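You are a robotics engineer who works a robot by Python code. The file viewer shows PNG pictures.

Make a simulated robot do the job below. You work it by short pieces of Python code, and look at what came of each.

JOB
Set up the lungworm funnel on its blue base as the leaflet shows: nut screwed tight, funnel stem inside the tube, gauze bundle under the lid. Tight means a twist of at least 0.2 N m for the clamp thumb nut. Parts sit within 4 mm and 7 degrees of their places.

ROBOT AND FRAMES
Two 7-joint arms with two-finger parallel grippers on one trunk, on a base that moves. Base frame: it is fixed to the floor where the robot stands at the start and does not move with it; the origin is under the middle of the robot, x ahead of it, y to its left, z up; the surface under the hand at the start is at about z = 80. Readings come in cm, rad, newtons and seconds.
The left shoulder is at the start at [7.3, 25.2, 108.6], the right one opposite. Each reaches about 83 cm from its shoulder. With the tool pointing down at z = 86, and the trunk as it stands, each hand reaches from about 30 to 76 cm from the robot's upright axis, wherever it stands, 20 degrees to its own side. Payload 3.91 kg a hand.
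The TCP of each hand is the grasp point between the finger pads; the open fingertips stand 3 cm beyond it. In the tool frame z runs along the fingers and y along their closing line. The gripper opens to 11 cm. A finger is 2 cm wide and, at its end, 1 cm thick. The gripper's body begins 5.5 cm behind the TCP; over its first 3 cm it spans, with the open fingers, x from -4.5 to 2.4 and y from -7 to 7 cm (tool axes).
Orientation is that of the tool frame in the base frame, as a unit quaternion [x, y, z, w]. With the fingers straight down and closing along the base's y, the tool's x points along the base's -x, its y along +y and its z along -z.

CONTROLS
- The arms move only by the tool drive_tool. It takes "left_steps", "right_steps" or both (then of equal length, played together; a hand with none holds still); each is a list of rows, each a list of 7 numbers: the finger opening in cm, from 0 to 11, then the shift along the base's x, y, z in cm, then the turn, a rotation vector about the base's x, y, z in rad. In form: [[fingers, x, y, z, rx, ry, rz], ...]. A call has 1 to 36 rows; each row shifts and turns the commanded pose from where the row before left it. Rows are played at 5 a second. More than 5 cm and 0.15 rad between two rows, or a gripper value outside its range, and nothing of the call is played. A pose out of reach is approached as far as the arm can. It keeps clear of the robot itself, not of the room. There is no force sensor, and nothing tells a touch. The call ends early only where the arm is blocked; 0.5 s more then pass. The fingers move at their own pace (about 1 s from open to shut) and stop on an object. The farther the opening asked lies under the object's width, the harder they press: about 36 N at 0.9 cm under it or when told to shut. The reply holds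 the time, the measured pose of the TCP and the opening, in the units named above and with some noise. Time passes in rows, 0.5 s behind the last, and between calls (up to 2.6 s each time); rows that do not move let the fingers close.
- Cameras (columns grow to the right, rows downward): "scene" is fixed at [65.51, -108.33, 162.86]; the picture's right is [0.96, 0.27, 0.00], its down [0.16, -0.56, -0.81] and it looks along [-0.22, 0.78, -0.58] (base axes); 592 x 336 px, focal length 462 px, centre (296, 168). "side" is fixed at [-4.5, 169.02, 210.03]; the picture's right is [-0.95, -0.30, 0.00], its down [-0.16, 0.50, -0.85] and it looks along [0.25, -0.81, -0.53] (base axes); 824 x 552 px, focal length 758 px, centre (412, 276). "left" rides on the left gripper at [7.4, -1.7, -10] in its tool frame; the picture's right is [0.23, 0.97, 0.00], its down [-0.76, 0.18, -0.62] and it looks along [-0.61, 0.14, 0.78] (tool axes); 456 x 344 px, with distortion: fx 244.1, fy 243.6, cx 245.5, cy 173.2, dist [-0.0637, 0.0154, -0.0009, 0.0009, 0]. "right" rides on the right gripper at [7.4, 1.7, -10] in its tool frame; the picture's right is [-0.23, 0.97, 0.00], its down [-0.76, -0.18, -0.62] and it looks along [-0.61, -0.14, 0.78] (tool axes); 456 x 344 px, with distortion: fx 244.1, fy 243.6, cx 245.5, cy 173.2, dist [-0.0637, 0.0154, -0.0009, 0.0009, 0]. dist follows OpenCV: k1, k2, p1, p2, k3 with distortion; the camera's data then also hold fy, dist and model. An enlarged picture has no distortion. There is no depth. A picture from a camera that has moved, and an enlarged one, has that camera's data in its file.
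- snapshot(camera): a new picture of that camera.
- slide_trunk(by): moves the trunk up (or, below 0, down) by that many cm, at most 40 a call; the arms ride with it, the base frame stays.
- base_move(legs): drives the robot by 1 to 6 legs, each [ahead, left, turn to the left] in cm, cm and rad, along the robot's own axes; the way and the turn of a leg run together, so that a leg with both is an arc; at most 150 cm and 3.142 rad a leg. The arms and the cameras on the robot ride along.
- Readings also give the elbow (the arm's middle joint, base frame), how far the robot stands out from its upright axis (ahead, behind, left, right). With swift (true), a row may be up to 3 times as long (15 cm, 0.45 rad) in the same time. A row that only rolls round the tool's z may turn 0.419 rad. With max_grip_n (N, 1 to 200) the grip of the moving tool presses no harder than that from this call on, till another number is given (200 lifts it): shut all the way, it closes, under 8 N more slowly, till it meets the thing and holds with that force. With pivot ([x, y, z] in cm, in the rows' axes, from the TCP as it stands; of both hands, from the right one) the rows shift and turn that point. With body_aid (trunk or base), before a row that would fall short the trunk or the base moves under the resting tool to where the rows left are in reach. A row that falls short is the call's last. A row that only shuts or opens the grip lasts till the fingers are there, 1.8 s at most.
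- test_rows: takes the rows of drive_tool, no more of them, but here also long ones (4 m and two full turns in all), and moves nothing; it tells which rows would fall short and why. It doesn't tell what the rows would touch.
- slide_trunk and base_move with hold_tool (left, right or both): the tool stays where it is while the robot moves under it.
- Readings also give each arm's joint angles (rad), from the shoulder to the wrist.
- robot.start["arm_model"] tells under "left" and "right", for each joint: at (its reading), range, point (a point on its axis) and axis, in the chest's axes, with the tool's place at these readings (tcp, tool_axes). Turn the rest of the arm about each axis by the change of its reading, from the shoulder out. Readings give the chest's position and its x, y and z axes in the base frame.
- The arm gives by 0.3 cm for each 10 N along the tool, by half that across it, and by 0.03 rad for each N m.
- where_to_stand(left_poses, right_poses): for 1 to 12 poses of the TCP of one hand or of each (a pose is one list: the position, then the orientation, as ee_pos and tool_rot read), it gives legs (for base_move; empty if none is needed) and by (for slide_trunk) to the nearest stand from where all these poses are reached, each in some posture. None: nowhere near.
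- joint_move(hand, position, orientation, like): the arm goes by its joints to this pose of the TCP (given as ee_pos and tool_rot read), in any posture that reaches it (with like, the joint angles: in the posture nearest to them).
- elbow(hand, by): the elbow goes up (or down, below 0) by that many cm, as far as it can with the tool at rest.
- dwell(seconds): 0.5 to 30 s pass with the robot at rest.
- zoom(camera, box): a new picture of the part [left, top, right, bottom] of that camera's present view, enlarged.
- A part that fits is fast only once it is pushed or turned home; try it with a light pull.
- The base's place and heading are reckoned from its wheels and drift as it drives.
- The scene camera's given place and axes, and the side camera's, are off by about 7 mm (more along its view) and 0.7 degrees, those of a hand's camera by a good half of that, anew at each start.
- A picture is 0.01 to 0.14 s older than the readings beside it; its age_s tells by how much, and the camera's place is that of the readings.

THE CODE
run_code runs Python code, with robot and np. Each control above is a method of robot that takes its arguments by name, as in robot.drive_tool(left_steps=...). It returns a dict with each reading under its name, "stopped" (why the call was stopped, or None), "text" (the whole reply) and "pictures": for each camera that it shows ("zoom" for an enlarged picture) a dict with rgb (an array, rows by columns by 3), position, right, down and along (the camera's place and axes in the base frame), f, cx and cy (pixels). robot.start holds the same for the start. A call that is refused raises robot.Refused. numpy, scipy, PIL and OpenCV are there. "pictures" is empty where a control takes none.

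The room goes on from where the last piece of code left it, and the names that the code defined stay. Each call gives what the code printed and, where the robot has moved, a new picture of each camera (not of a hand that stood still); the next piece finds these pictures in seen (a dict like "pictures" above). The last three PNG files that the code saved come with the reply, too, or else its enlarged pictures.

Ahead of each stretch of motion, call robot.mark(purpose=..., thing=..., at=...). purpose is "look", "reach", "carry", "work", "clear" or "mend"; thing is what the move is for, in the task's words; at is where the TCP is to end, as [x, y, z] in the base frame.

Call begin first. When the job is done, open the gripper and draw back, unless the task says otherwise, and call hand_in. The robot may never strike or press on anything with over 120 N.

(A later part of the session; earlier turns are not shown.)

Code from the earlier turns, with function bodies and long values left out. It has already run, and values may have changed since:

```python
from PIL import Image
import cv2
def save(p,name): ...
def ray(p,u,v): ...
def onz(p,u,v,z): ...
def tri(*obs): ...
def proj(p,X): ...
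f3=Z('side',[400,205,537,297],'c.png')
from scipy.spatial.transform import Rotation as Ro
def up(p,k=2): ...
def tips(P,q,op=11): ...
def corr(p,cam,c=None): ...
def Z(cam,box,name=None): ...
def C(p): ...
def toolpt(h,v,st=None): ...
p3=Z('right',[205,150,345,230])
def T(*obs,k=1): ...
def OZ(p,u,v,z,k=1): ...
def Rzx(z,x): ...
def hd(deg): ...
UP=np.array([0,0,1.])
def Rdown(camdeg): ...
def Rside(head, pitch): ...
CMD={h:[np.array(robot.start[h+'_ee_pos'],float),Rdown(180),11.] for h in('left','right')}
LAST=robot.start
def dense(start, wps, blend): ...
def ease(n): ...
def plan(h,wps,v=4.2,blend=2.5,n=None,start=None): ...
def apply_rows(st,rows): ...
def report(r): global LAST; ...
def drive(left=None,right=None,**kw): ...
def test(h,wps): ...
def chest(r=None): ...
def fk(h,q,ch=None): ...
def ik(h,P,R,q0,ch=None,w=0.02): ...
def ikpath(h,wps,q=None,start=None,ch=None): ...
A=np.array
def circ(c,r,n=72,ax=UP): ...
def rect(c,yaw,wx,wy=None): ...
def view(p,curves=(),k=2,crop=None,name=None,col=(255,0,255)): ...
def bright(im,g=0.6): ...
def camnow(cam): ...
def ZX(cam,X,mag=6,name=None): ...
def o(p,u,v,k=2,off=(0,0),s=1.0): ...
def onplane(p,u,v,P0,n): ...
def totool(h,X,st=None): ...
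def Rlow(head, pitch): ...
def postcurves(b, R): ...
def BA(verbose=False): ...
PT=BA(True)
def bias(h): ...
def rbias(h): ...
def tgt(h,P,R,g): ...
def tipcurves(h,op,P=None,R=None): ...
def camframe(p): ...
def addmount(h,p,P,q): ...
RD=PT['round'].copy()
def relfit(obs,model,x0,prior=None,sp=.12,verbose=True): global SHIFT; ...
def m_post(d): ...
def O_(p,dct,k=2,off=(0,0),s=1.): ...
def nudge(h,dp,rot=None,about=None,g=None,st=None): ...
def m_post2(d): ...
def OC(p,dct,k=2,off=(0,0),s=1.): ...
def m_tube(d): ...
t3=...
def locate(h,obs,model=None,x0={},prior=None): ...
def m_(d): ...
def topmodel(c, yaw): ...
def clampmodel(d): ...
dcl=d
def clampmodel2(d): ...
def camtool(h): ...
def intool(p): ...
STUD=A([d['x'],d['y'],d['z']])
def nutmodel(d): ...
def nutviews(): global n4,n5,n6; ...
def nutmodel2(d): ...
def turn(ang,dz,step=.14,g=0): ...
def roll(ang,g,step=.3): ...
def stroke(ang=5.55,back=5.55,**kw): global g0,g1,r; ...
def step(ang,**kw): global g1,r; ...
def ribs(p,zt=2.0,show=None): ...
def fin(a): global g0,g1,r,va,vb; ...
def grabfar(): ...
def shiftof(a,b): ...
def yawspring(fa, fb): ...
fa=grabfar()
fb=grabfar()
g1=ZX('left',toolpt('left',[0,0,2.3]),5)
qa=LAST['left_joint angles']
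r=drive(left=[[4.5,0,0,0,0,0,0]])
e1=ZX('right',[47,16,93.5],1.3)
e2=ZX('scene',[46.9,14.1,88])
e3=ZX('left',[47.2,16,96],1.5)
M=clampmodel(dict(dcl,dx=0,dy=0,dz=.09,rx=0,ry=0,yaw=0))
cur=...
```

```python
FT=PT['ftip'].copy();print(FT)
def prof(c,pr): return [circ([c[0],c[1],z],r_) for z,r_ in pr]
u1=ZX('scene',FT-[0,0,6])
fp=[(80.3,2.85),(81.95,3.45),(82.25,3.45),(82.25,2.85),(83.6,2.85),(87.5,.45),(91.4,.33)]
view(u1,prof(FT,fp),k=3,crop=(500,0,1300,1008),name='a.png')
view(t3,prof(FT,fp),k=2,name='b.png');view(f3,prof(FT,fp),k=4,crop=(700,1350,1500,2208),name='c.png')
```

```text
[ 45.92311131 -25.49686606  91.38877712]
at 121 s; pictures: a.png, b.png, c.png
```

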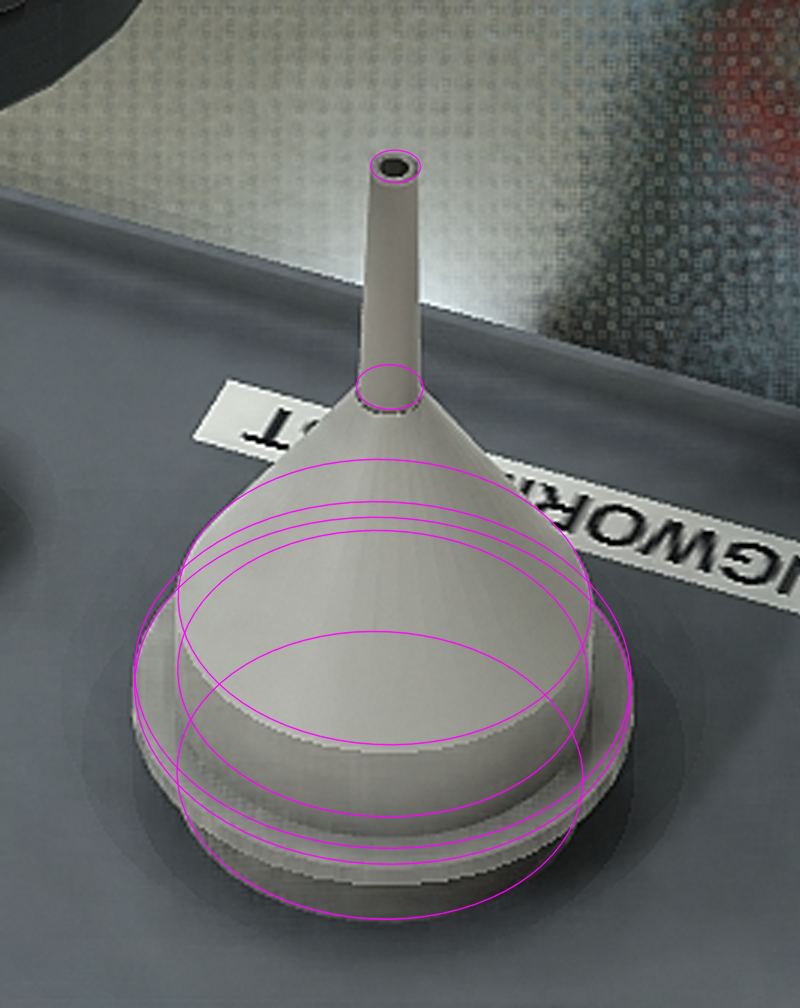

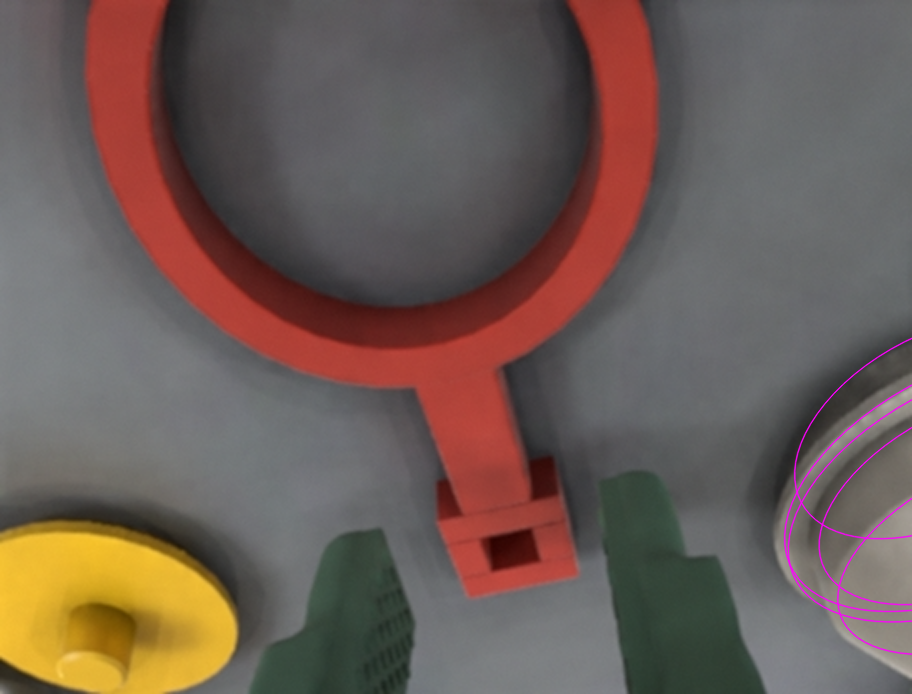

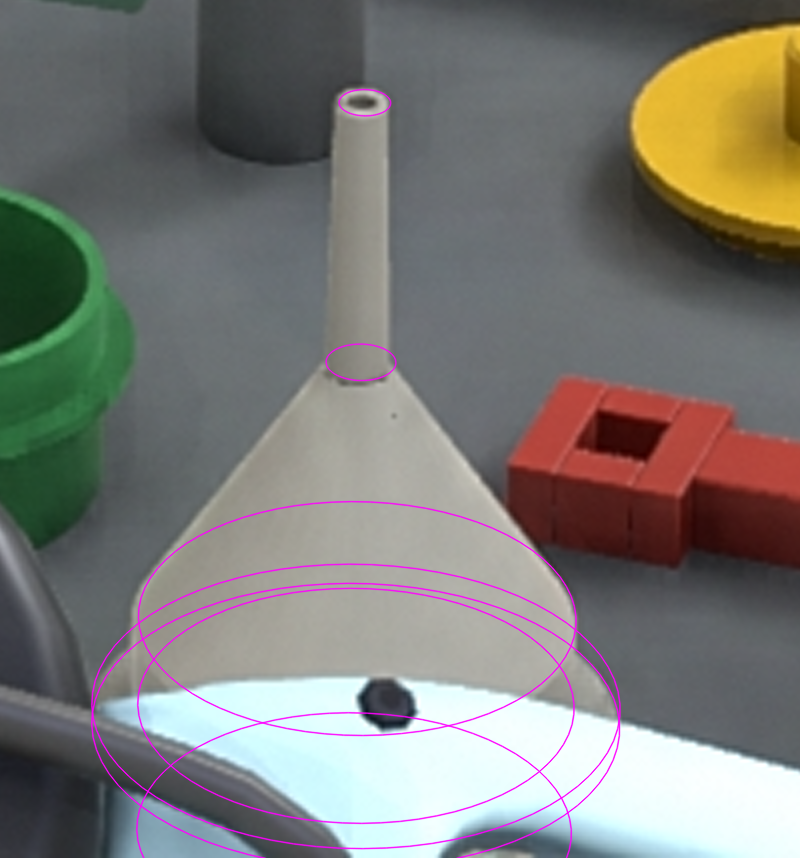

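```python
print('U: side grip, roll over')
for h0,h1,sg in((60,60,1),(60,60,-1),(30,60,-1),(80,70,1)):
    Rf=Rlow(h0,25);GF=A([FT[0],FT[1],89.3])-Rf.apply([0,0,2])
    ws=[(A([45,-5,99]),Rlow(75,35),3),(GF+[0,-1,8],Rf,3),(GF,Rf,3),(GF+[0,0,10],Rf,0)]
    for k in(1/3,2/3,1):
        hh=h0+(h1-h0)*k;ws.append((GF+[0,0,10]+(A([41,-6,101])-GF-[0,0,10])*k,Ro.from_rotvec(hd(hh)*np.pi*k*sg)*Rlow(hh,25),0))
    print(h0,h1,sg);ikpath('right',ws)
```

```text
U: side grip, roll over
60 60 1
right [45 -5 99] err 0.0 q [ 1.78  0.83 -1.13  2.22  1.49 -0.9   0.02] elb [ 31. -48. 101.] wr [ 41. -20. 110.]
right [ 45.  -28.1  98.1] err 0.0 q [ 1.53  1.59 -1.05  2.21  2.33 -0.55 -0.9 ] elb [ 10. -58. 108.] wr [ 36. -43. 106.]
right [ 45.  -27.1  90.1] err 0.0 q [ 1.39  1.52 -1.17  2.18  2.36 -0.4  -1.13] elb [ 11. -58. 106.] wr [ 36. -42.  98.]
right [ 45.  -27.1 100.1] err 0.0 q [ 1.55  1.57 -1.01  2.23  2.25 -0.58 -0.77] elb [ 10. -58. 108.] wr [ 36. -42. 108.]
right [ 43.7 -20.  100.4] err 0.0 q [ 1.54  1.35 -1.05  2.13  2.66 -0.72 -0.19] elb [ 16. -57. 104.] wr [ 41. -38. 104.]
right [ 42.3 -13.  100.7] err 0.0 q [ 1.05  1.06 -0.7   2.19  2.86 -0.55  0.42] elb [ 18. -53.  93.] wr [ 40. -31.  97.]
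right [ 41.  -6. 101.] err 0.0 q [ 0.77  0.68 -0.65  2.38  2.86 -0.02  1.04] elb [ 16. -45.  82.] wr [ 32. -21.  93.]
60 60 -1
right [45 -5 99] err 0.0 q [ 1.78  0.83 -1.13  2.22  1.49 -0.9   0.02] elb [ 31. -48. 101.] wr [ 41. -20. 110.]
right [ 45.  -28.1  98.1] err 0.0 q [ 1.53  1.59 -1.05  2.21  2.33 -0.55 -0.9 ] elb [ 10. -58. 108.] wr [ 36. -43. 106.]
right [ 45.  -27.1  90.1] err 0.0 q [ 1.39  1.52 -1.17  2.18  2.36 -0.4  -1.13] elb [ 11. -58. 106.] wr [ 36. -42.  98.]
right [ 45.  -27.1 100.1] err 0.0 q [ 1.55  1.57 -1.01  2.23  2.25 -0.58 -0.77] elb [ 10. -58. 108.] wr [ 36. -42. 108.]
right [ 43.7 -20.  100.4] err 2.43 q [ 0.67  0.96 -0.06  2.51  0.95 -0.77 -0.82] elb [ 13. -52.  89.] wr [ 32. -33. 104.]
right [ 42.3 -13.  100.7] err 3.68 q [ 0.44  0.08 -0.06  2.51  0.94 -0.74 -2.6 ] elb [  7. -28.  75.] wr [ 30. -25.  95.]
right [ 41.  -6. 101.] err 1.79 q [ 0.78  0.69 -0.67  2.38  0.63  0.02 -3.  ] elb [ 16. -45.  83.] wr [ 32. -21.  93.]
30 60 -1
right [45 -5 99] err 0.0 q [ 1.78  0.83 -1.13  2.22  1.49 -0.9   0.02] elb [ 31. -48. 101.] wr [ 41. -20. 110.]
right [ 44.4 -27.4  98.1] err 0.82 q [ 0.82  1.71 -0.42  2.51  0.65 -0.42  1.01] elb [  9. -58. 112.] wr [ 30. -37. 106.]
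right [ 44.4 -26.4  90.1] err 0.47 q [ 0.56  1.5  -0.41  2.5   0.25 -0.5   1.1 ] elb [ 10. -58. 105.] wr [ 29. -35.  98.]
right [ 44.4 -26.4 100.1] err 1.26 q [ 0.68  1.69 -0.18  2.51  0.81 -0.48  0.92] elb [ 10. -58. 112.] wr [ 31. -36. 108.]
right [ 43.2 -19.6 100.4] err 6.88 q [-0.94  1.93  1.27  2.51 -0.01 -0.92  0.53] elb [ 22. -55. 108.] wr [ 32. -27. 103.]
right [ 42.1 -12.8 100.7] err 6.99 q [-1.12  2.21  1.04  2.51 -0.92 -1.28 -0.08] elb [ 29. -50. 105.] wr [ 29. -21.  94.]
right [ 41.  -6. 101.] err 3.02 q [-0.95  2.32  0.88  2.38 -1.4  -1.07 -0.62] elb [ 32. -48. 108.] wr [ 32. -21.  93.]
80 70 1
right [45 -5 99] err 0.0 q [ 1.78  0.83 -1.13  2.22  1.49 -0.9   0.02] elb [ 31. -48. 101.] wr [ 41. -20. 110.]
right [ 45.6 -28.3  98.1] err 0.0 q [ 1.38  1.41 -0.82  1.96  2.47 -0.99 -1.17] elb [ 14. -58. 104.] wr [ 43. -45. 106.]
right [ 45.6 -27.3  90.1] err 0.0 q [ 1.25  1.36 -0.9   1.94  2.45 -0.89 -1.34] elb [ 15. -57. 102.] wr [ 43. -44.  98.]
right [ 45.6 -27.3 100.1] err 0.0 q [ 1.43  1.39 -0.81  1.98  2.44 -1.   -1.09] elb [ 15. -57. 105.] wr [ 43. -44. 108.]
right [ 44.1 -20.2 100.4] err 0.0 q [ 1.53  1.18 -0.97  1.91  2.65 -1.11 -0.23] elb [ 21. -55. 101.] wr [ 47. -39. 104.]
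right [ 42.5 -13.1 100.7] err 0.0 q [ 1.19  0.99 -0.79  2.02  2.86 -0.84  0.49] elb [ 21. -52.  93.] wr [ 44. -32.  97.]
right [ 41.  -6. 101.] err 0.0 q [ 0.86  0.74 -0.69  2.3   2.86 -0.2   1.19] elb [ 18. -46.  84.] wr [ 35. -22.  93.]
at 121 s; pictures: none, as the robot has not moved
```

```python
print('C')
Rf=Rlow(80,90);GF=A([FT[0],FT[1],88.2+3])
HO=A([41,-8,108])  # stem grip point at hand-over
ws=[(A([45,-5,101]),Rlow(80,55),3),(GF+[0,0,6],Rf,3),(GF,Rf,3),(GF+[0,0,8],Rf,0),(A([43,-18,104]),Rlow(85,45),0),(HO,Rlow(85,0),0)]
ikpath('right',ws)
for rollo in(0,90,-90):
    RL=Ro.from_rotvec(hd(85)*np.radians(rollo))*Rlow(265,0)
    PL=HO+hd(85)*12.9
    print(rollo,RL.apply([1,0,0]).round(2));ikpath('left',[(A([47,22,110]),CMD['left'][1],7),(PL+hd(85)*5,RL,7),(PL,RL,7),(A([46.9,14.1,113]),Ro.from_rotvec(hd(-5)*np.pi/2)*RL,0)])
```

```text
C
right [ 45  -5 101] err 0.0 q [ 2.01  0.67 -1.18  2.07  1.66 -1.29 -0.  ] elb [ 35. -44. 106.] wr [ 43. -16. 117.]
right [ 45.9 -25.5  97.2] err 0.0 q [ 2.11  0.94 -1.31  2.01  1.68 -1.8  -0.32] elb [ 29. -50. 109.] wr [ 46. -26. 116.]
right [ 45.9 -25.5  91.2] err 0.0 q [ 2.01  0.97 -1.38  2.04  1.57 -1.7  -0.33] elb [ 29. -51. 106.] wr [ 46. -26. 110.]
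right [ 45.9 -25.5  99.2] err 0.0 q [ 2.15  0.93 -1.3   1.99  1.72 -1.84 -0.31] elb [ 29. -50. 110.] wr [ 46. -26. 118.]
right [ 43 -18 104] err 0.0 q [ 1.94  1.13 -1.05  2.13  2.06 -1.21 -0.48] elb [ 24. -54. 107.] wr [ 42. -31. 117.]
right [ 41  -8 108] err 0.0 q [ 1.5   1.02 -0.86  2.29  2.28 -0.47 -0.78] elb [ 24. -52.  98.] wr [ 39. -27. 108.]
0 [ 0.  0. -1.]
left [ 47  22 110] err 0.0 q [ 2.47  0.77 -1.4   1.78 -1.21  1.91 -1.2 ] elb [ 32.  46. 118.] wr [ 47.  22. 129.]
left [ 42.6   9.8 108. ] err 10.56 q [ 1.3  -0.21  0.3   2.32 -1.48  2.01 -3.  ] elb [32. 19. 86.] wr [ 38.  30. 115.]
left [ 42.1   4.9 108. ] err 0.0 q [ 2.31  0.95 -1.8   2.13 -2.86 -0.51 -1.82] elb [ 29.  51. 112.] wr [ 44.  24. 108.]
left [ 46.9  14.1 113. ] err 24.3 q [ 2.97 -0.03 -2.57  0.95 -2.86 -1.77 -1.12] elb [ 31.  23. 131.] wr [ 59.   9. 134.]
90 [-1.    0.09  0.  ]
left [ 47  22 110] err 0.0 q [ 2.47  0.77 -1.4   1.78 -1.21  1.91 -1.2 ] elb [ 32.  46. 118.] wr [ 47.  22. 129.]
left [ 42.6   9.8 108. ] err 0.0 q [ 1.48  0.94 -0.79  2.1  -0.63  0.76 -2.57] elb [26. 51. 97.] wr [ 44.  29. 108.]
left [ 42.1   4.9 108. ] err 0.0 q [ 1.57  0.84 -0.91  2.13 -0.75  0.64 -2.48] elb [29. 49. 97.] wr [ 44.  24. 108.]
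left [ 46.9  14.1 113. ] err 0.0 q [ 2.53  0.55 -1.39  1.67 -1.16  1.91 -2.  ] elb [ 35.  40. 121.] wr [ 47.  14. 132.]
-90 [ 1.   -0.09  0.  ]
left [ 47  22 110] err 0.0 q [ 2.47  0.77 -1.4   1.78 -1.21  1.91 -1.2 ] elb [ 32.  46. 118.] wr [ 47.  22. 129.]
left [ 42.6   9.8 108. ] err 0.0 q [ 2.06  1.09 -1.51  2.1  -0.05  0.64  0.04] elb [ 26.  53. 107.] wr [ 44.  29. 108.]
left [ 42.1   4.9 108. ] err 0.0 q [ 2.07  0.96 -1.52  2.13 -0.06  0.49  0.05] elb [ 29.  51. 107.] wr [ 44.  24. 108.]
left [ 46.9  14.1 113. ] err 0.0 q [ 2.97  0.5  -2.    1.67 -0.84  1.56  0.91] elb [ 28.  39. 130.] wr [ 47.  14. 132.]
at 121 s; pictures: none, as the robot has not moved
```

```python
Rf=Rlow(80,90);GF=A([FT[0],FT[1],87.85+3])
RIM=A([41,3,111.]);AX=hd(85);RL=Ro.from_rotvec(AX*np.pi/2)*Rlow(265,0);PL=RIM+AX*2.0
P0,R0,_=CMD['right'];PL0,RL0,_=CMD['left']
wR=[(P0-R0.apply([0,0,7]),R0,8.8),(A([45.5,-10,103]),Rlow(80,62),6),(GF+[0,0,8],Rf,3),(GF,Rf,3)]
wL=[(PL0+[0,0,8],RL0,6),(A([45,17,112]),Ro.from_rotvec(hd(-5)*np.radians(-35))*Rdown(200),7.5),(PL+AX*4,RL,7.5)]
ikpath('left',wL)
rr=plan('right',wR,start=[P0,R0,8.8],v=4.0);rl=plan('left',wL,v=4.2);print(len(rr),len(rl))
n=max(len(rr),len(rl));rr+=[[3,0,0,0,0,0,0]]*(n-len(rr));rl+=[[7.5,0,0,0,0,0,0]]*(n-len(rl))
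t=robot.test_rows(left_steps=rl,right_steps=rr)['text'];print(t)
if t.startswith('every row'):
    robot.mark(purpose='clear',thing='ring clamp',at=wR[0][0].round(1).tolist())
    r=drive(right=[[8.8,0,0,0,0,0,0]])
    robot.mark(purpose='reach',thing='funnel',at=GF.round(1).tolist())
    r=drive(left=rl,right=rr)
    fp=[(80.3,2.88),(81.58,3.48),(81.93,3.48),(83.5,2.89),(87.45,.42),(91.4,.33)]
    u1=ZX('right',FT-[0,0,4],2);view(u1,prof(FT,fp),name='a.png');u2=ZX('scene',FT-[0,0,3]);view(u2,tipcurves('right',3),name='b.png')
    u3=ZX('side',[47.5,17,92],4);view(u3,cur,k=2,crop=(450,200,1250,950),name='c.png')
```

```text
left [ 48.2  21.5 110.2] err 0.0 q [ 2.47  0.73 -1.41  1.73 -1.23  1.92 -1.22] elb [ 32.  45. 118.] wr [ 48.  22. 129.]
left [ 45  17 112] err 0.0 q [ 2.26  0.9  -1.14  1.85 -0.97  1.54 -1.67] elb [ 30.  50. 113.] wr [ 46.  28. 128.]
left [ 41.5   9.  111. ] err 0.0 q [ 1.54  0.93 -0.77  2.14 -0.67  0.73 -2.45] elb [27. 51. 98.] wr [ 43.  28. 111.]
16 19
every row is in reach
left [ 48.34  21.69 101.98] err [ 0.1   0.14 -0.19] [ 0.002  0.001 -0.001] open 4.54 q [2.342, 0.798, -1.468, 1.861, -1.335, 1.78, -1.203] elb [31.89, 46.76, 114.1]
right [46.74 12.61 99.21] err [ 0.1  -0.02 -0.03] [-0.001  0.003  0.003] open 8.78 q [1.929, 0.26, -1.264, 1.826, 1.356, -0.997, 0.133] elb [39.91, -30.88, 102.8]
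t 121.8 stopped None chest [5.67, 0.05, 109.06]
left [ 41.59   9.05 111.01] err [0.07 0.07 0.01] [-0.004 -0.001 -0.002] open 7.41 q [1.618, 0.974, -0.876, 2.14, -0.569, 0.698, -2.545] elb [26.32, 51.34, 99.93]
right [ 46.01 -25.65  90.78] err [ 0.09 -0.15 -0.07] [ 0.003 -0.    -0.002] open 2.99 q [1.997, 0.965, -1.375, 2.039, 1.559, -1.686, -0.326] elb [29.03, -50.88, 106.42]
t 125.9 stopped None chest [5.74, -0.04, 109.13]
at 126 s; pictures: scene, right, left, side, a.png, b.png, c.png
```

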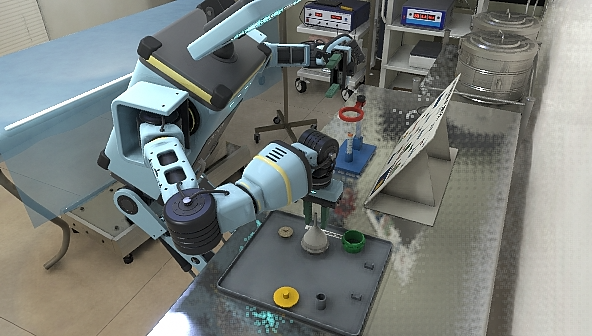

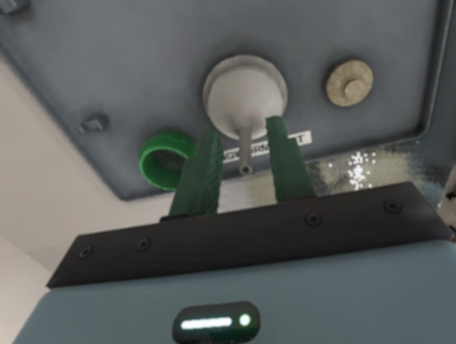

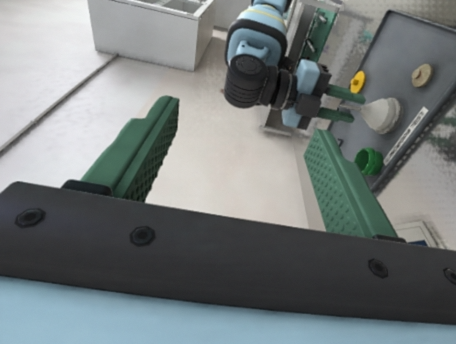

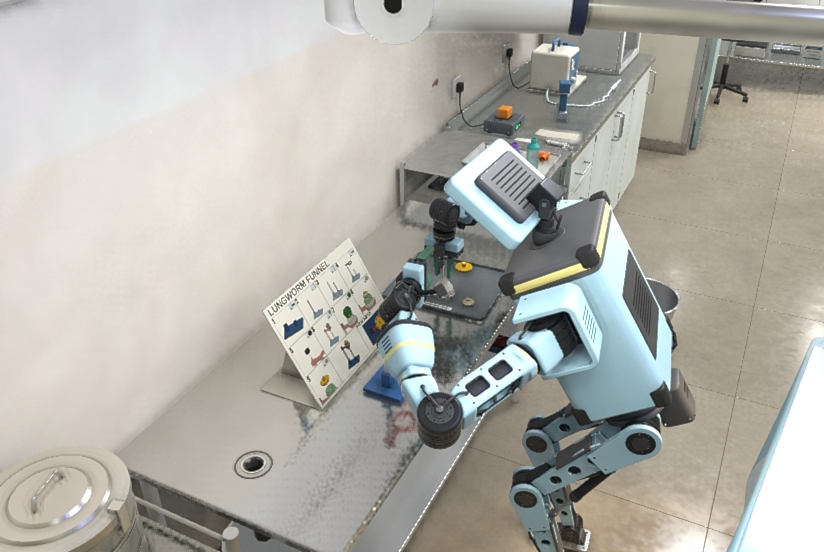

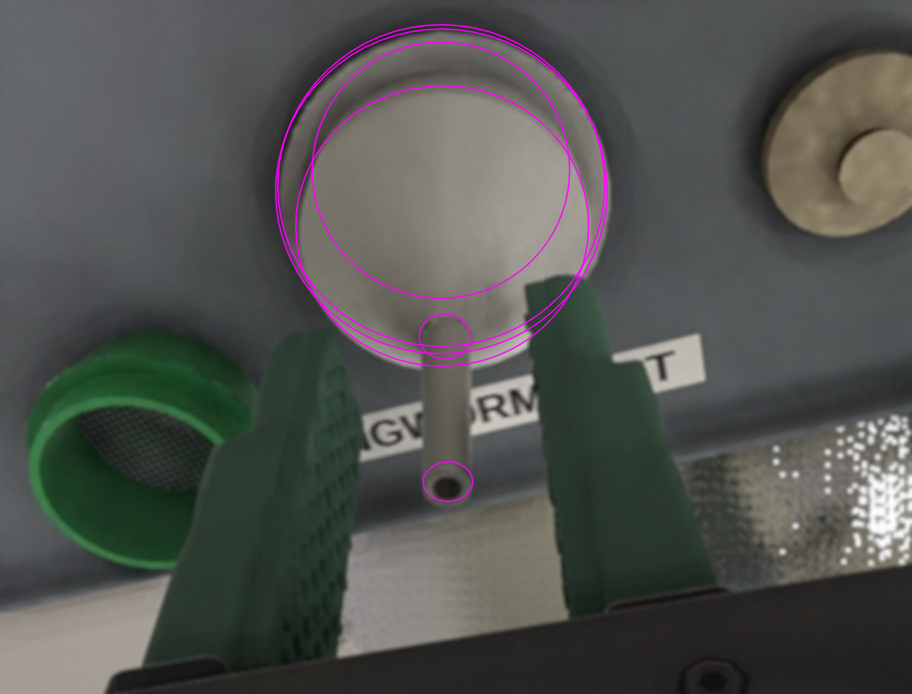

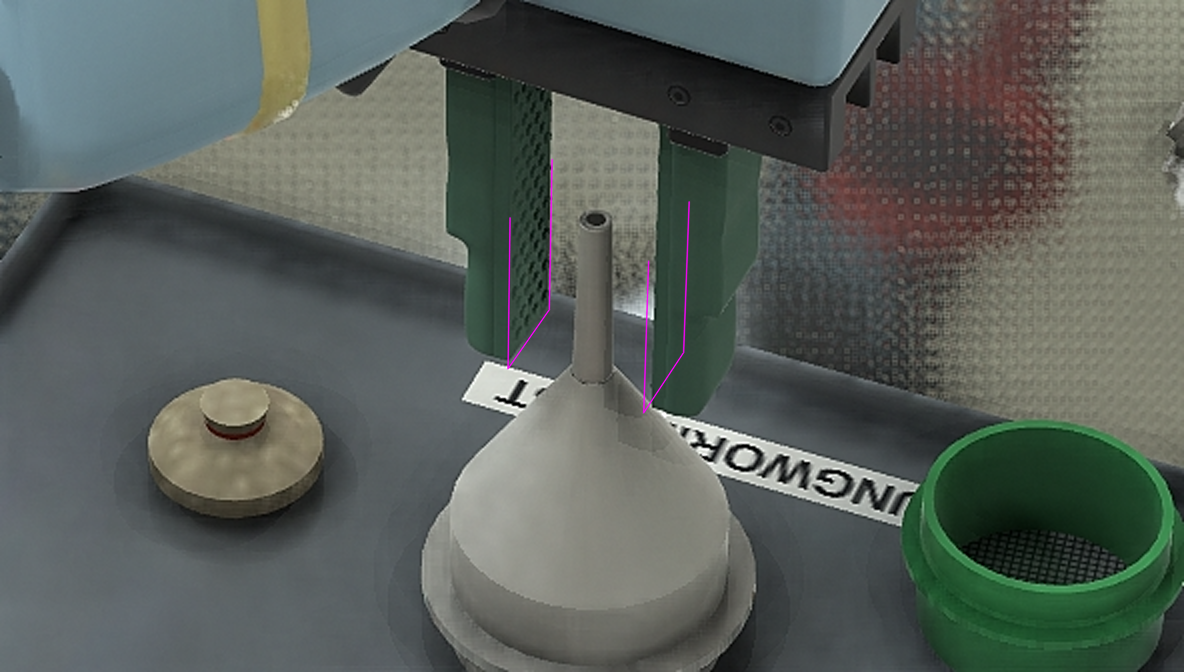

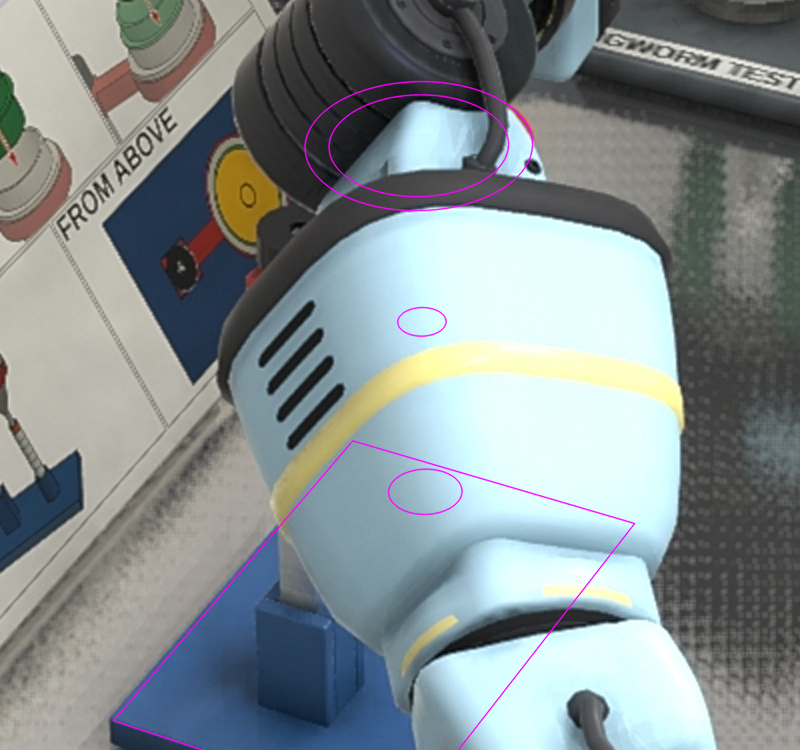

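```python
robot.mark(purpose='reach',thing='funnel',at=GF.round(1).tolist())
r=drive(right=[[0,0,0,0,0,0,0]],max_grip_n=25)
if .5<r['right_opening']<1.0:
    P0,R0,_=CMD['right'];RH=Rlow(85,0);HO=RIM-AX*10.5
    wR=[(P0+[0,0,8],R0,0),(A([42.5,-19,106]),Rlow(85,45),0),(HO-AX*3,Rlow(85,5),0),(HO,RH,0)]
    rows=plan('right',wR,v=4.2);t=robot.test_rows(right_steps=rows)['text'];print(len(rows),t)
    if t.startswith('every row'):
        robot.mark(purpose='carry',thing='funnel',at=HO.round(1).tolist())
        r=drive(right=rows)
        FP=[(0,2.88),(1.28,3.48),(1.63,3.48),(3.2,2.89),(7.15,.42),(11.1,.33)]
        def funnelcurves(rim,dn): return [circ(A(rim)+dn*h_,r_,ax=dn) for h_,r_ in FP]
        fc=funnelcurves(RIM,-AX)
        u1=ZX('left',RIM,2);view(u1,fc,name='a.png');u2=ZX('side',RIM);view(u2,fc,k=2,crop=(350,150,1300,950),name='b.png');u3=ZX('right',RIM-AX*4,2);view(u3,fc,name='c.png')
```

```text
left [ 41.58   9.07 111.01] err [0.06 0.09 0.01] [-0.001  0.001 -0.002] open 7.41 q [1.618, 0.976, -0.876, 2.138, -0.571, 0.7, -2.543] elb [26.32, 51.28, 100.21]
right [ 45.93 -25.43  90.9 ] err [0.01 0.07 0.05] [ 0.003 -0.    -0.002] open 0.69 q [1.995, 0.965, -1.375, 2.042, 1.559, -1.686, -0.325] elb [29.03, -50.88, 106.42]
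t 127.3 stopped None chest [5.73, -0.04, 109.13]
17 every row is in reach
left [ 41.58   9.06 111.  ] err [0.06 0.08 0.  ] [-0.001  0.001 -0.002] open 7.41 q [1.613, 0.976, -0.878, 2.138, -0.571, 0.7, -2.548] elb [26.45, 51.47, 100.16]
right [ 40.24  -7.32 111.06] err [0.16 0.14 0.06] [0.    0.004 0.001] open 0.69 q [1.621, 1.014, -0.906, 2.311, 2.246, -0.44, -0.651] elb [25.78, -52.25, 100.45]
t 131.2 stopped None chest [5.67, -0.04, 109.33]
at 131 s; pictures: scene, right, side, a.png, b.png, c.png
```

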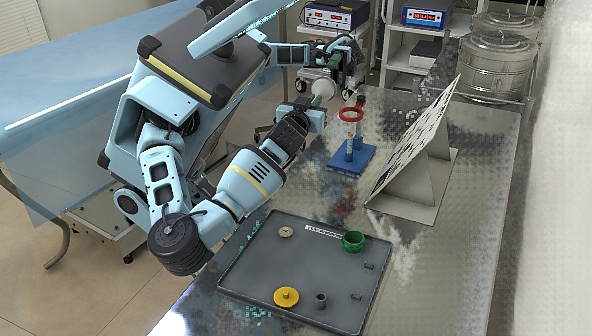

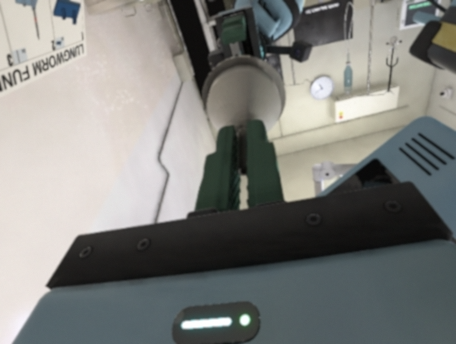

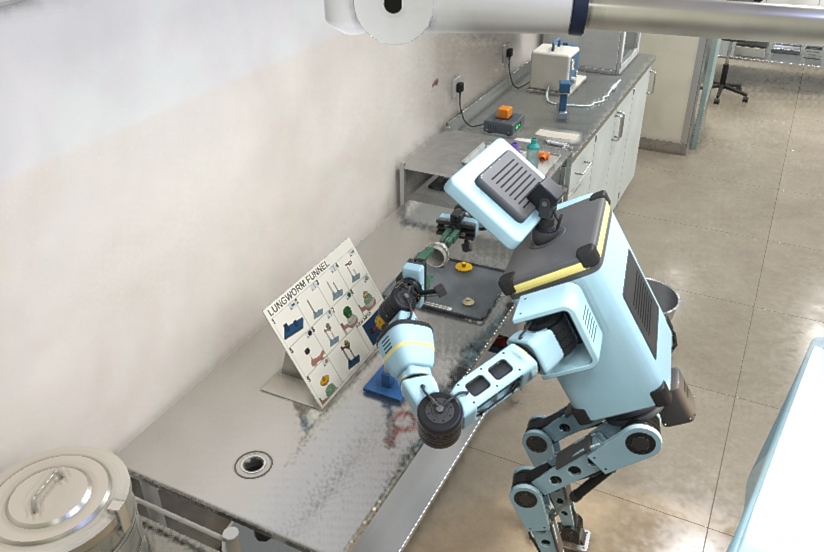

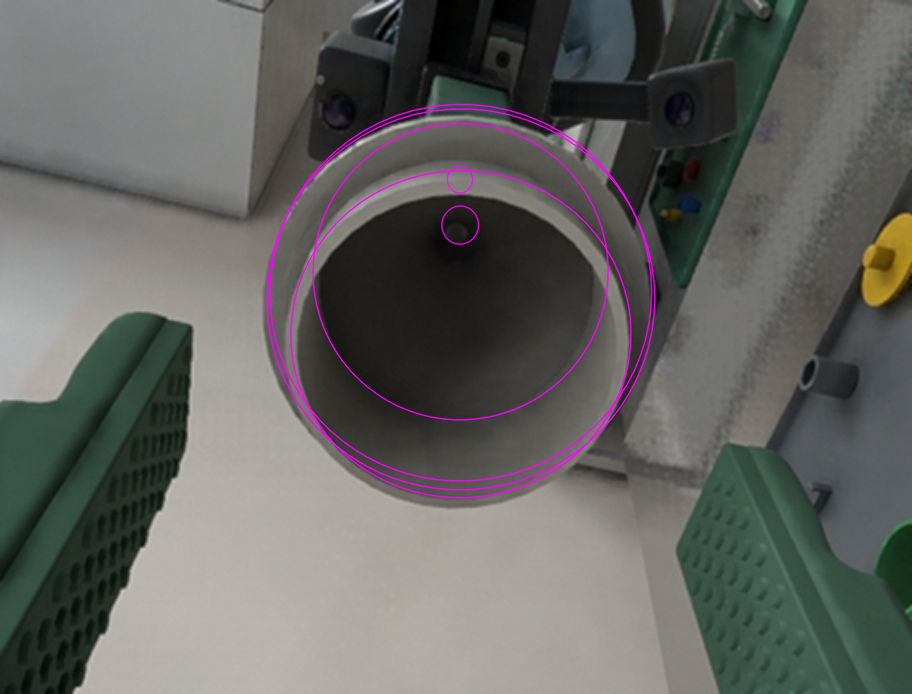

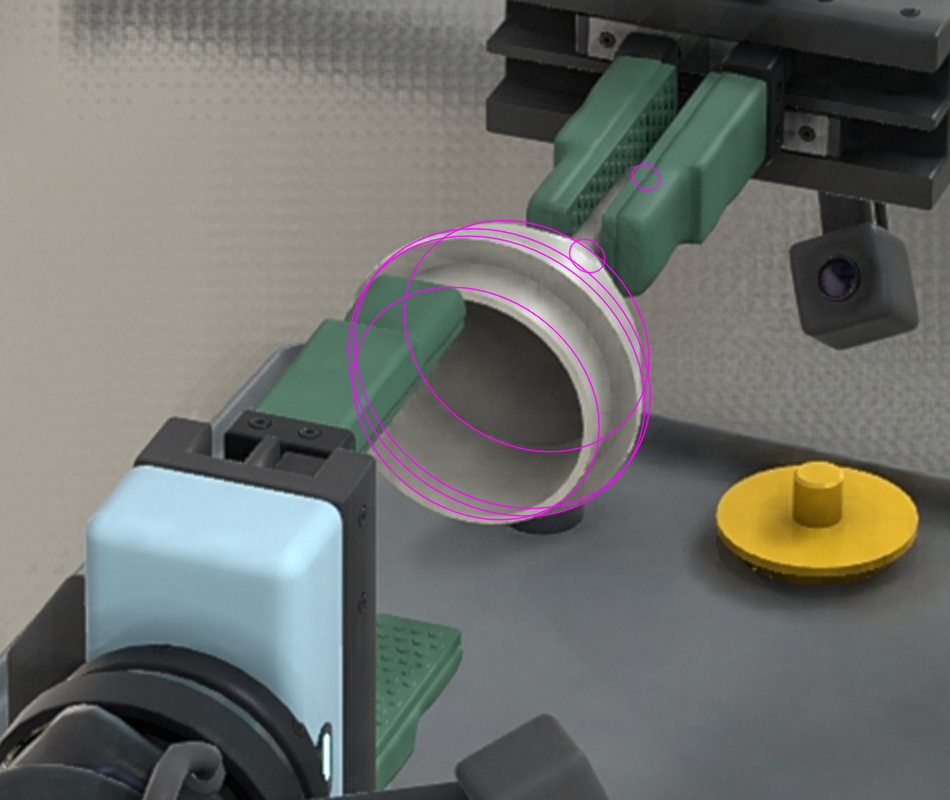

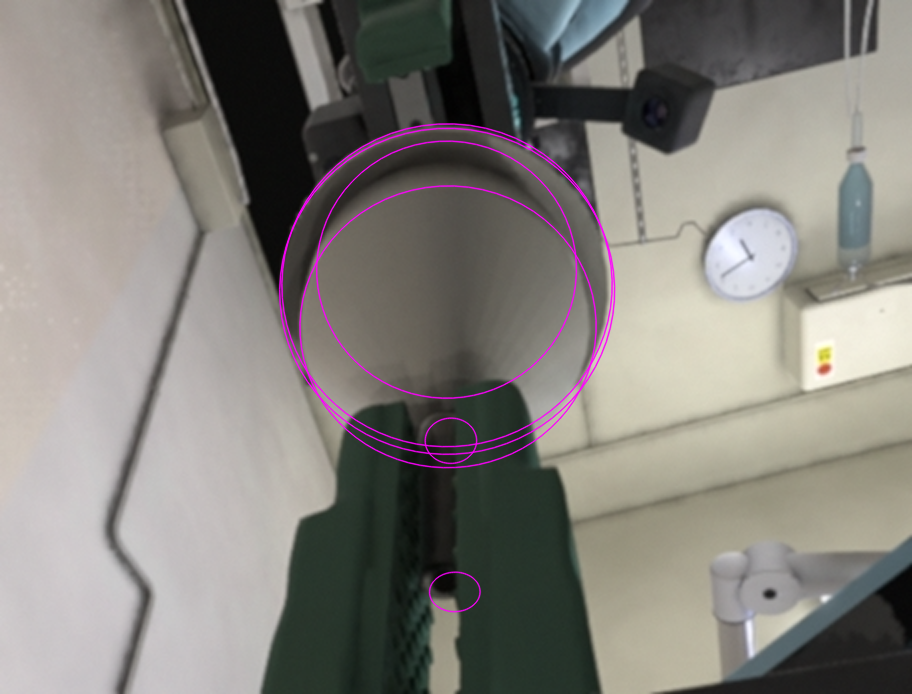

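```python
w=nudge('left',-AX*4.0+[.06,0,0],g=7.5)
robot.mark(purpose='reach',thing='funnel (hand-over)',at=w[0].round(1).tolist())
r=drive(left=plan('left',[w],n=5))
u1=ZX('left',RIM,1.8);q=intool(u1);im=up(u1)
def drawtool(p,curves,k=2):
    q=intool(p);im=bright(up(p,k),.8)
    for X in curves: cv2.polylines(im,[np.round(((proj(q,X)+.5)*k-.5)*16).astype(np.int32)],False,(255,0,255),1,cv2.LINE_AA,4)
    return im
Image.fromarray(drawtool(u1,funnelcurves([0,0,2.0],UP)[:2])).save('a.png')
u2=ZX('side',RIM);view(u2,k=2,crop=(350,150,1300,950),name='b.png');u3=ZX('scene',RIM);view(u3,k=2,name='c.png')
```

```text
left [ 41.28   5.11 110.75] err [ 0.05  0.12 -0.25] [-0.001  0.001 -0.002] open 7.41 q [1.672, 0.883, -0.962, 2.154, -0.679, 0.602, -2.464] elb [28.81, 49.47, 100.21]
right [ 40.26  -7.34 111.06] err [0.18 0.12 0.06] [0.    0.004 0.001] open 0.69 q [1.621, 1.016, -0.906, 2.311, 2.246, -0.44, -0.651] elb [25.78, -52.25, 100.45]
t 132.4 stopped None chest [5.67, -0.04, 109.33]
at 132 s; pictures: scene, right, left, side, a.png, b.png, c.png
```

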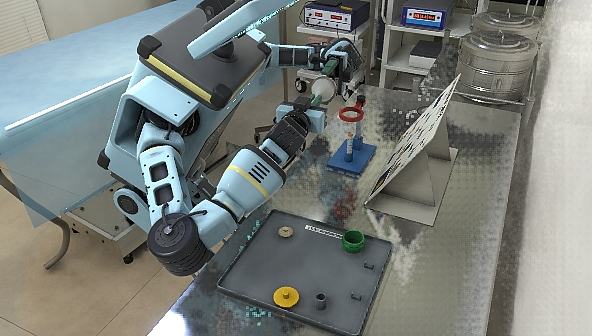

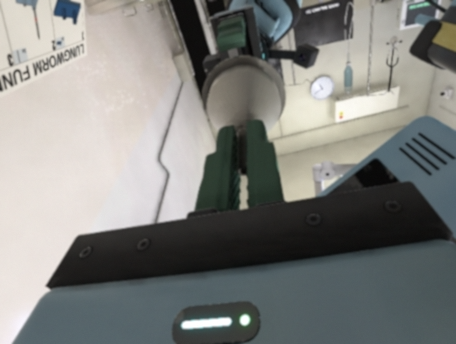

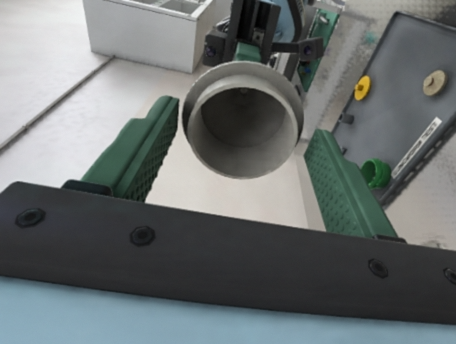

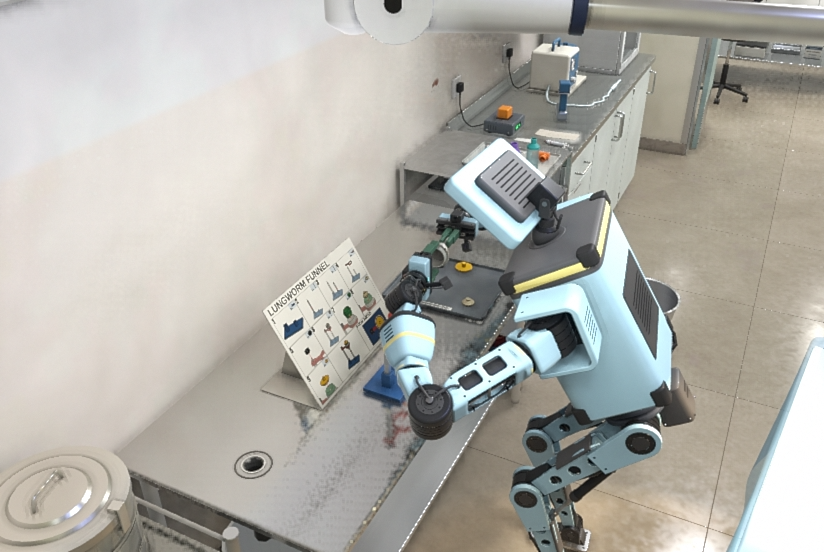

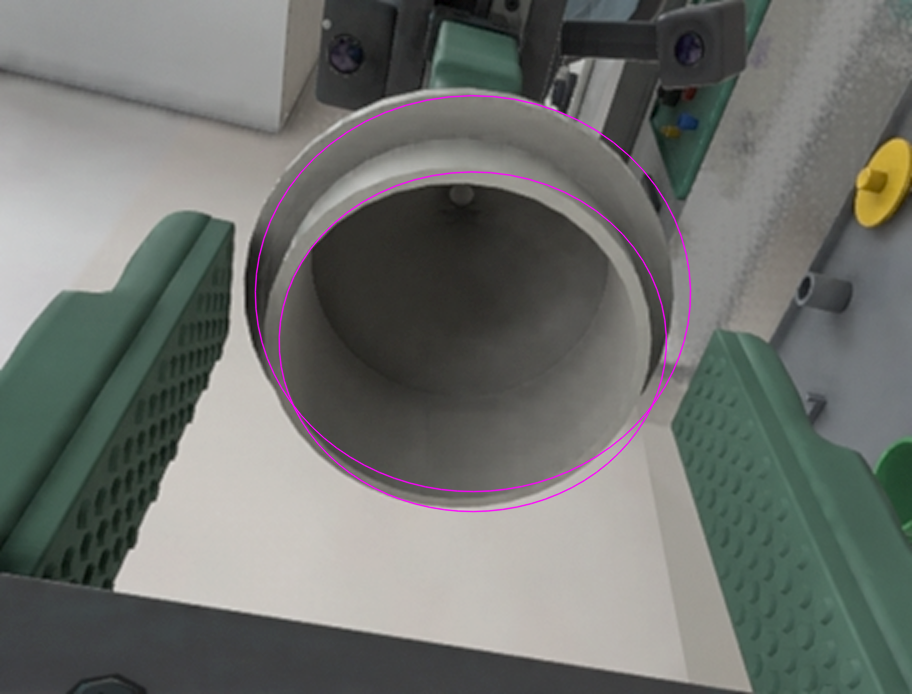

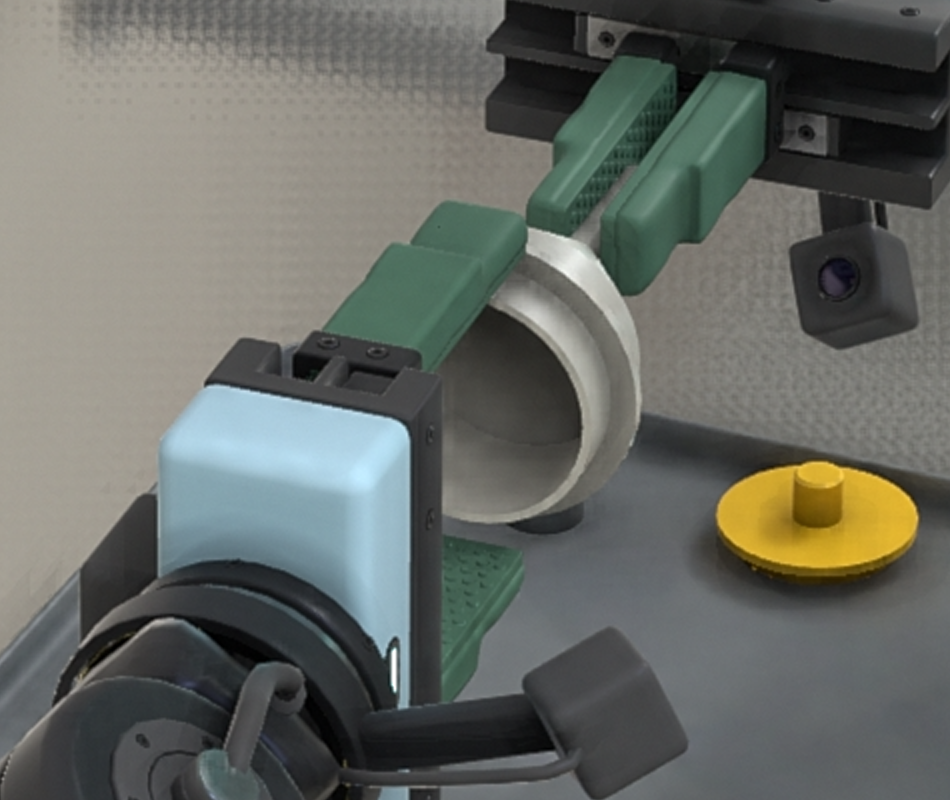

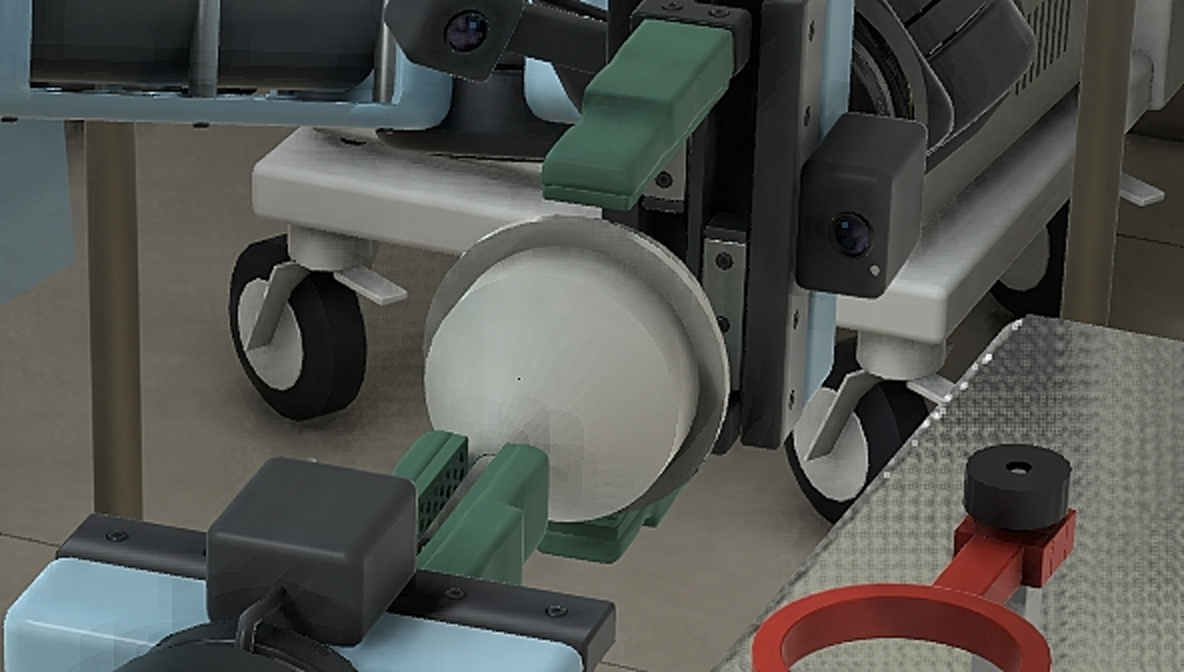

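```python
robot.mark(purpose='reach',thing='funnel (hand-over)',at=(CMD['left'][0]+[0,0,.2]).round(1).tolist())
r=drive(left=[[7.0,0,0,.2,0,0,0],[0,0,0,0,0,0,0]],max_grip_n=25)
if 5.3<r['left_opening']<5.9:
    robot.mark(purpose='clear',thing='funnel (hand-over)',at=CMD['right'][0].round(1).tolist())
    r=drive(right=[[3.5,0,0,0,0,0,0]])
u1=ZX('left',RIM,1.8);Image.fromarray(drawtool(u1,funnelcurves([0,0,2.0],UP)[:2])).save('a.png')
SV=PT['sieve'].copy();GZ=PT['gauze'].copy();LD=PT['lid'].copy();print(SV,GZ,LD)
u2=ZX('scene',SV-[0,0,1.5]);sp_=[(83.4,2.55),(83.4,2.35),(82.35,2.95),(82.05,2.95),(80.3,2.55)]
view(u2,prof(SV,sp_),k=4,crop=(800,300,1600,1050),name='b.png');view(p3,prof(SV,sp_),k=3,crop=(500,100,1000,600),name='c.png')
```

```text
left [ 41.18   5.11 111.18] err [-0.05  0.12 -0.02] [ 0.001  0.001 -0.002] open 5.72 q [1.681, 0.883, -0.962, 2.152, -0.679, 0.604, -2.456] elb [28.87, 49.31, 100.31]
right [ 40.26  -7.34 111.07] err [0.18 0.12 0.07] [0.    0.004 0.001] open 0.69 q [1.62, 1.016, -0.904, 2.311, 2.246, -0.44, -0.653] elb [25.65, -52.16, 100.73]
t 133.8 stopped None chest [5.67, -0.03, 109.33]
left [ 41.18   5.11 111.19] err [-0.05  0.12 -0.01] [ 0.001  0.001 -0.002] open 5.72 q [1.681, 0.883, -0.962, 2.152, -0.681, 0.602, -2.456] elb [28.87, 49.31, 100.31]
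right [ 40.26  -7.33 111.06] err [0.18 0.13 0.06] [0.002 0.004 0.003] open 3.47 q [1.62, 1.016, -0.904, 2.311, 2.246, -0.44, -0.653] elb [25.65, -52.16, 100.73]
t 134.6 stopped None chest [5.67, -0.03, 109.33]
[ 53.89864964 -32.26705231  83.3578469 ] [ 37.45012939 -23.01935933  82.30147042] [ 43.75734016 -43.16597108  82.58831427]
at 135 s; pictures: scene, right, left, side, a.png, b.png, c.png
```

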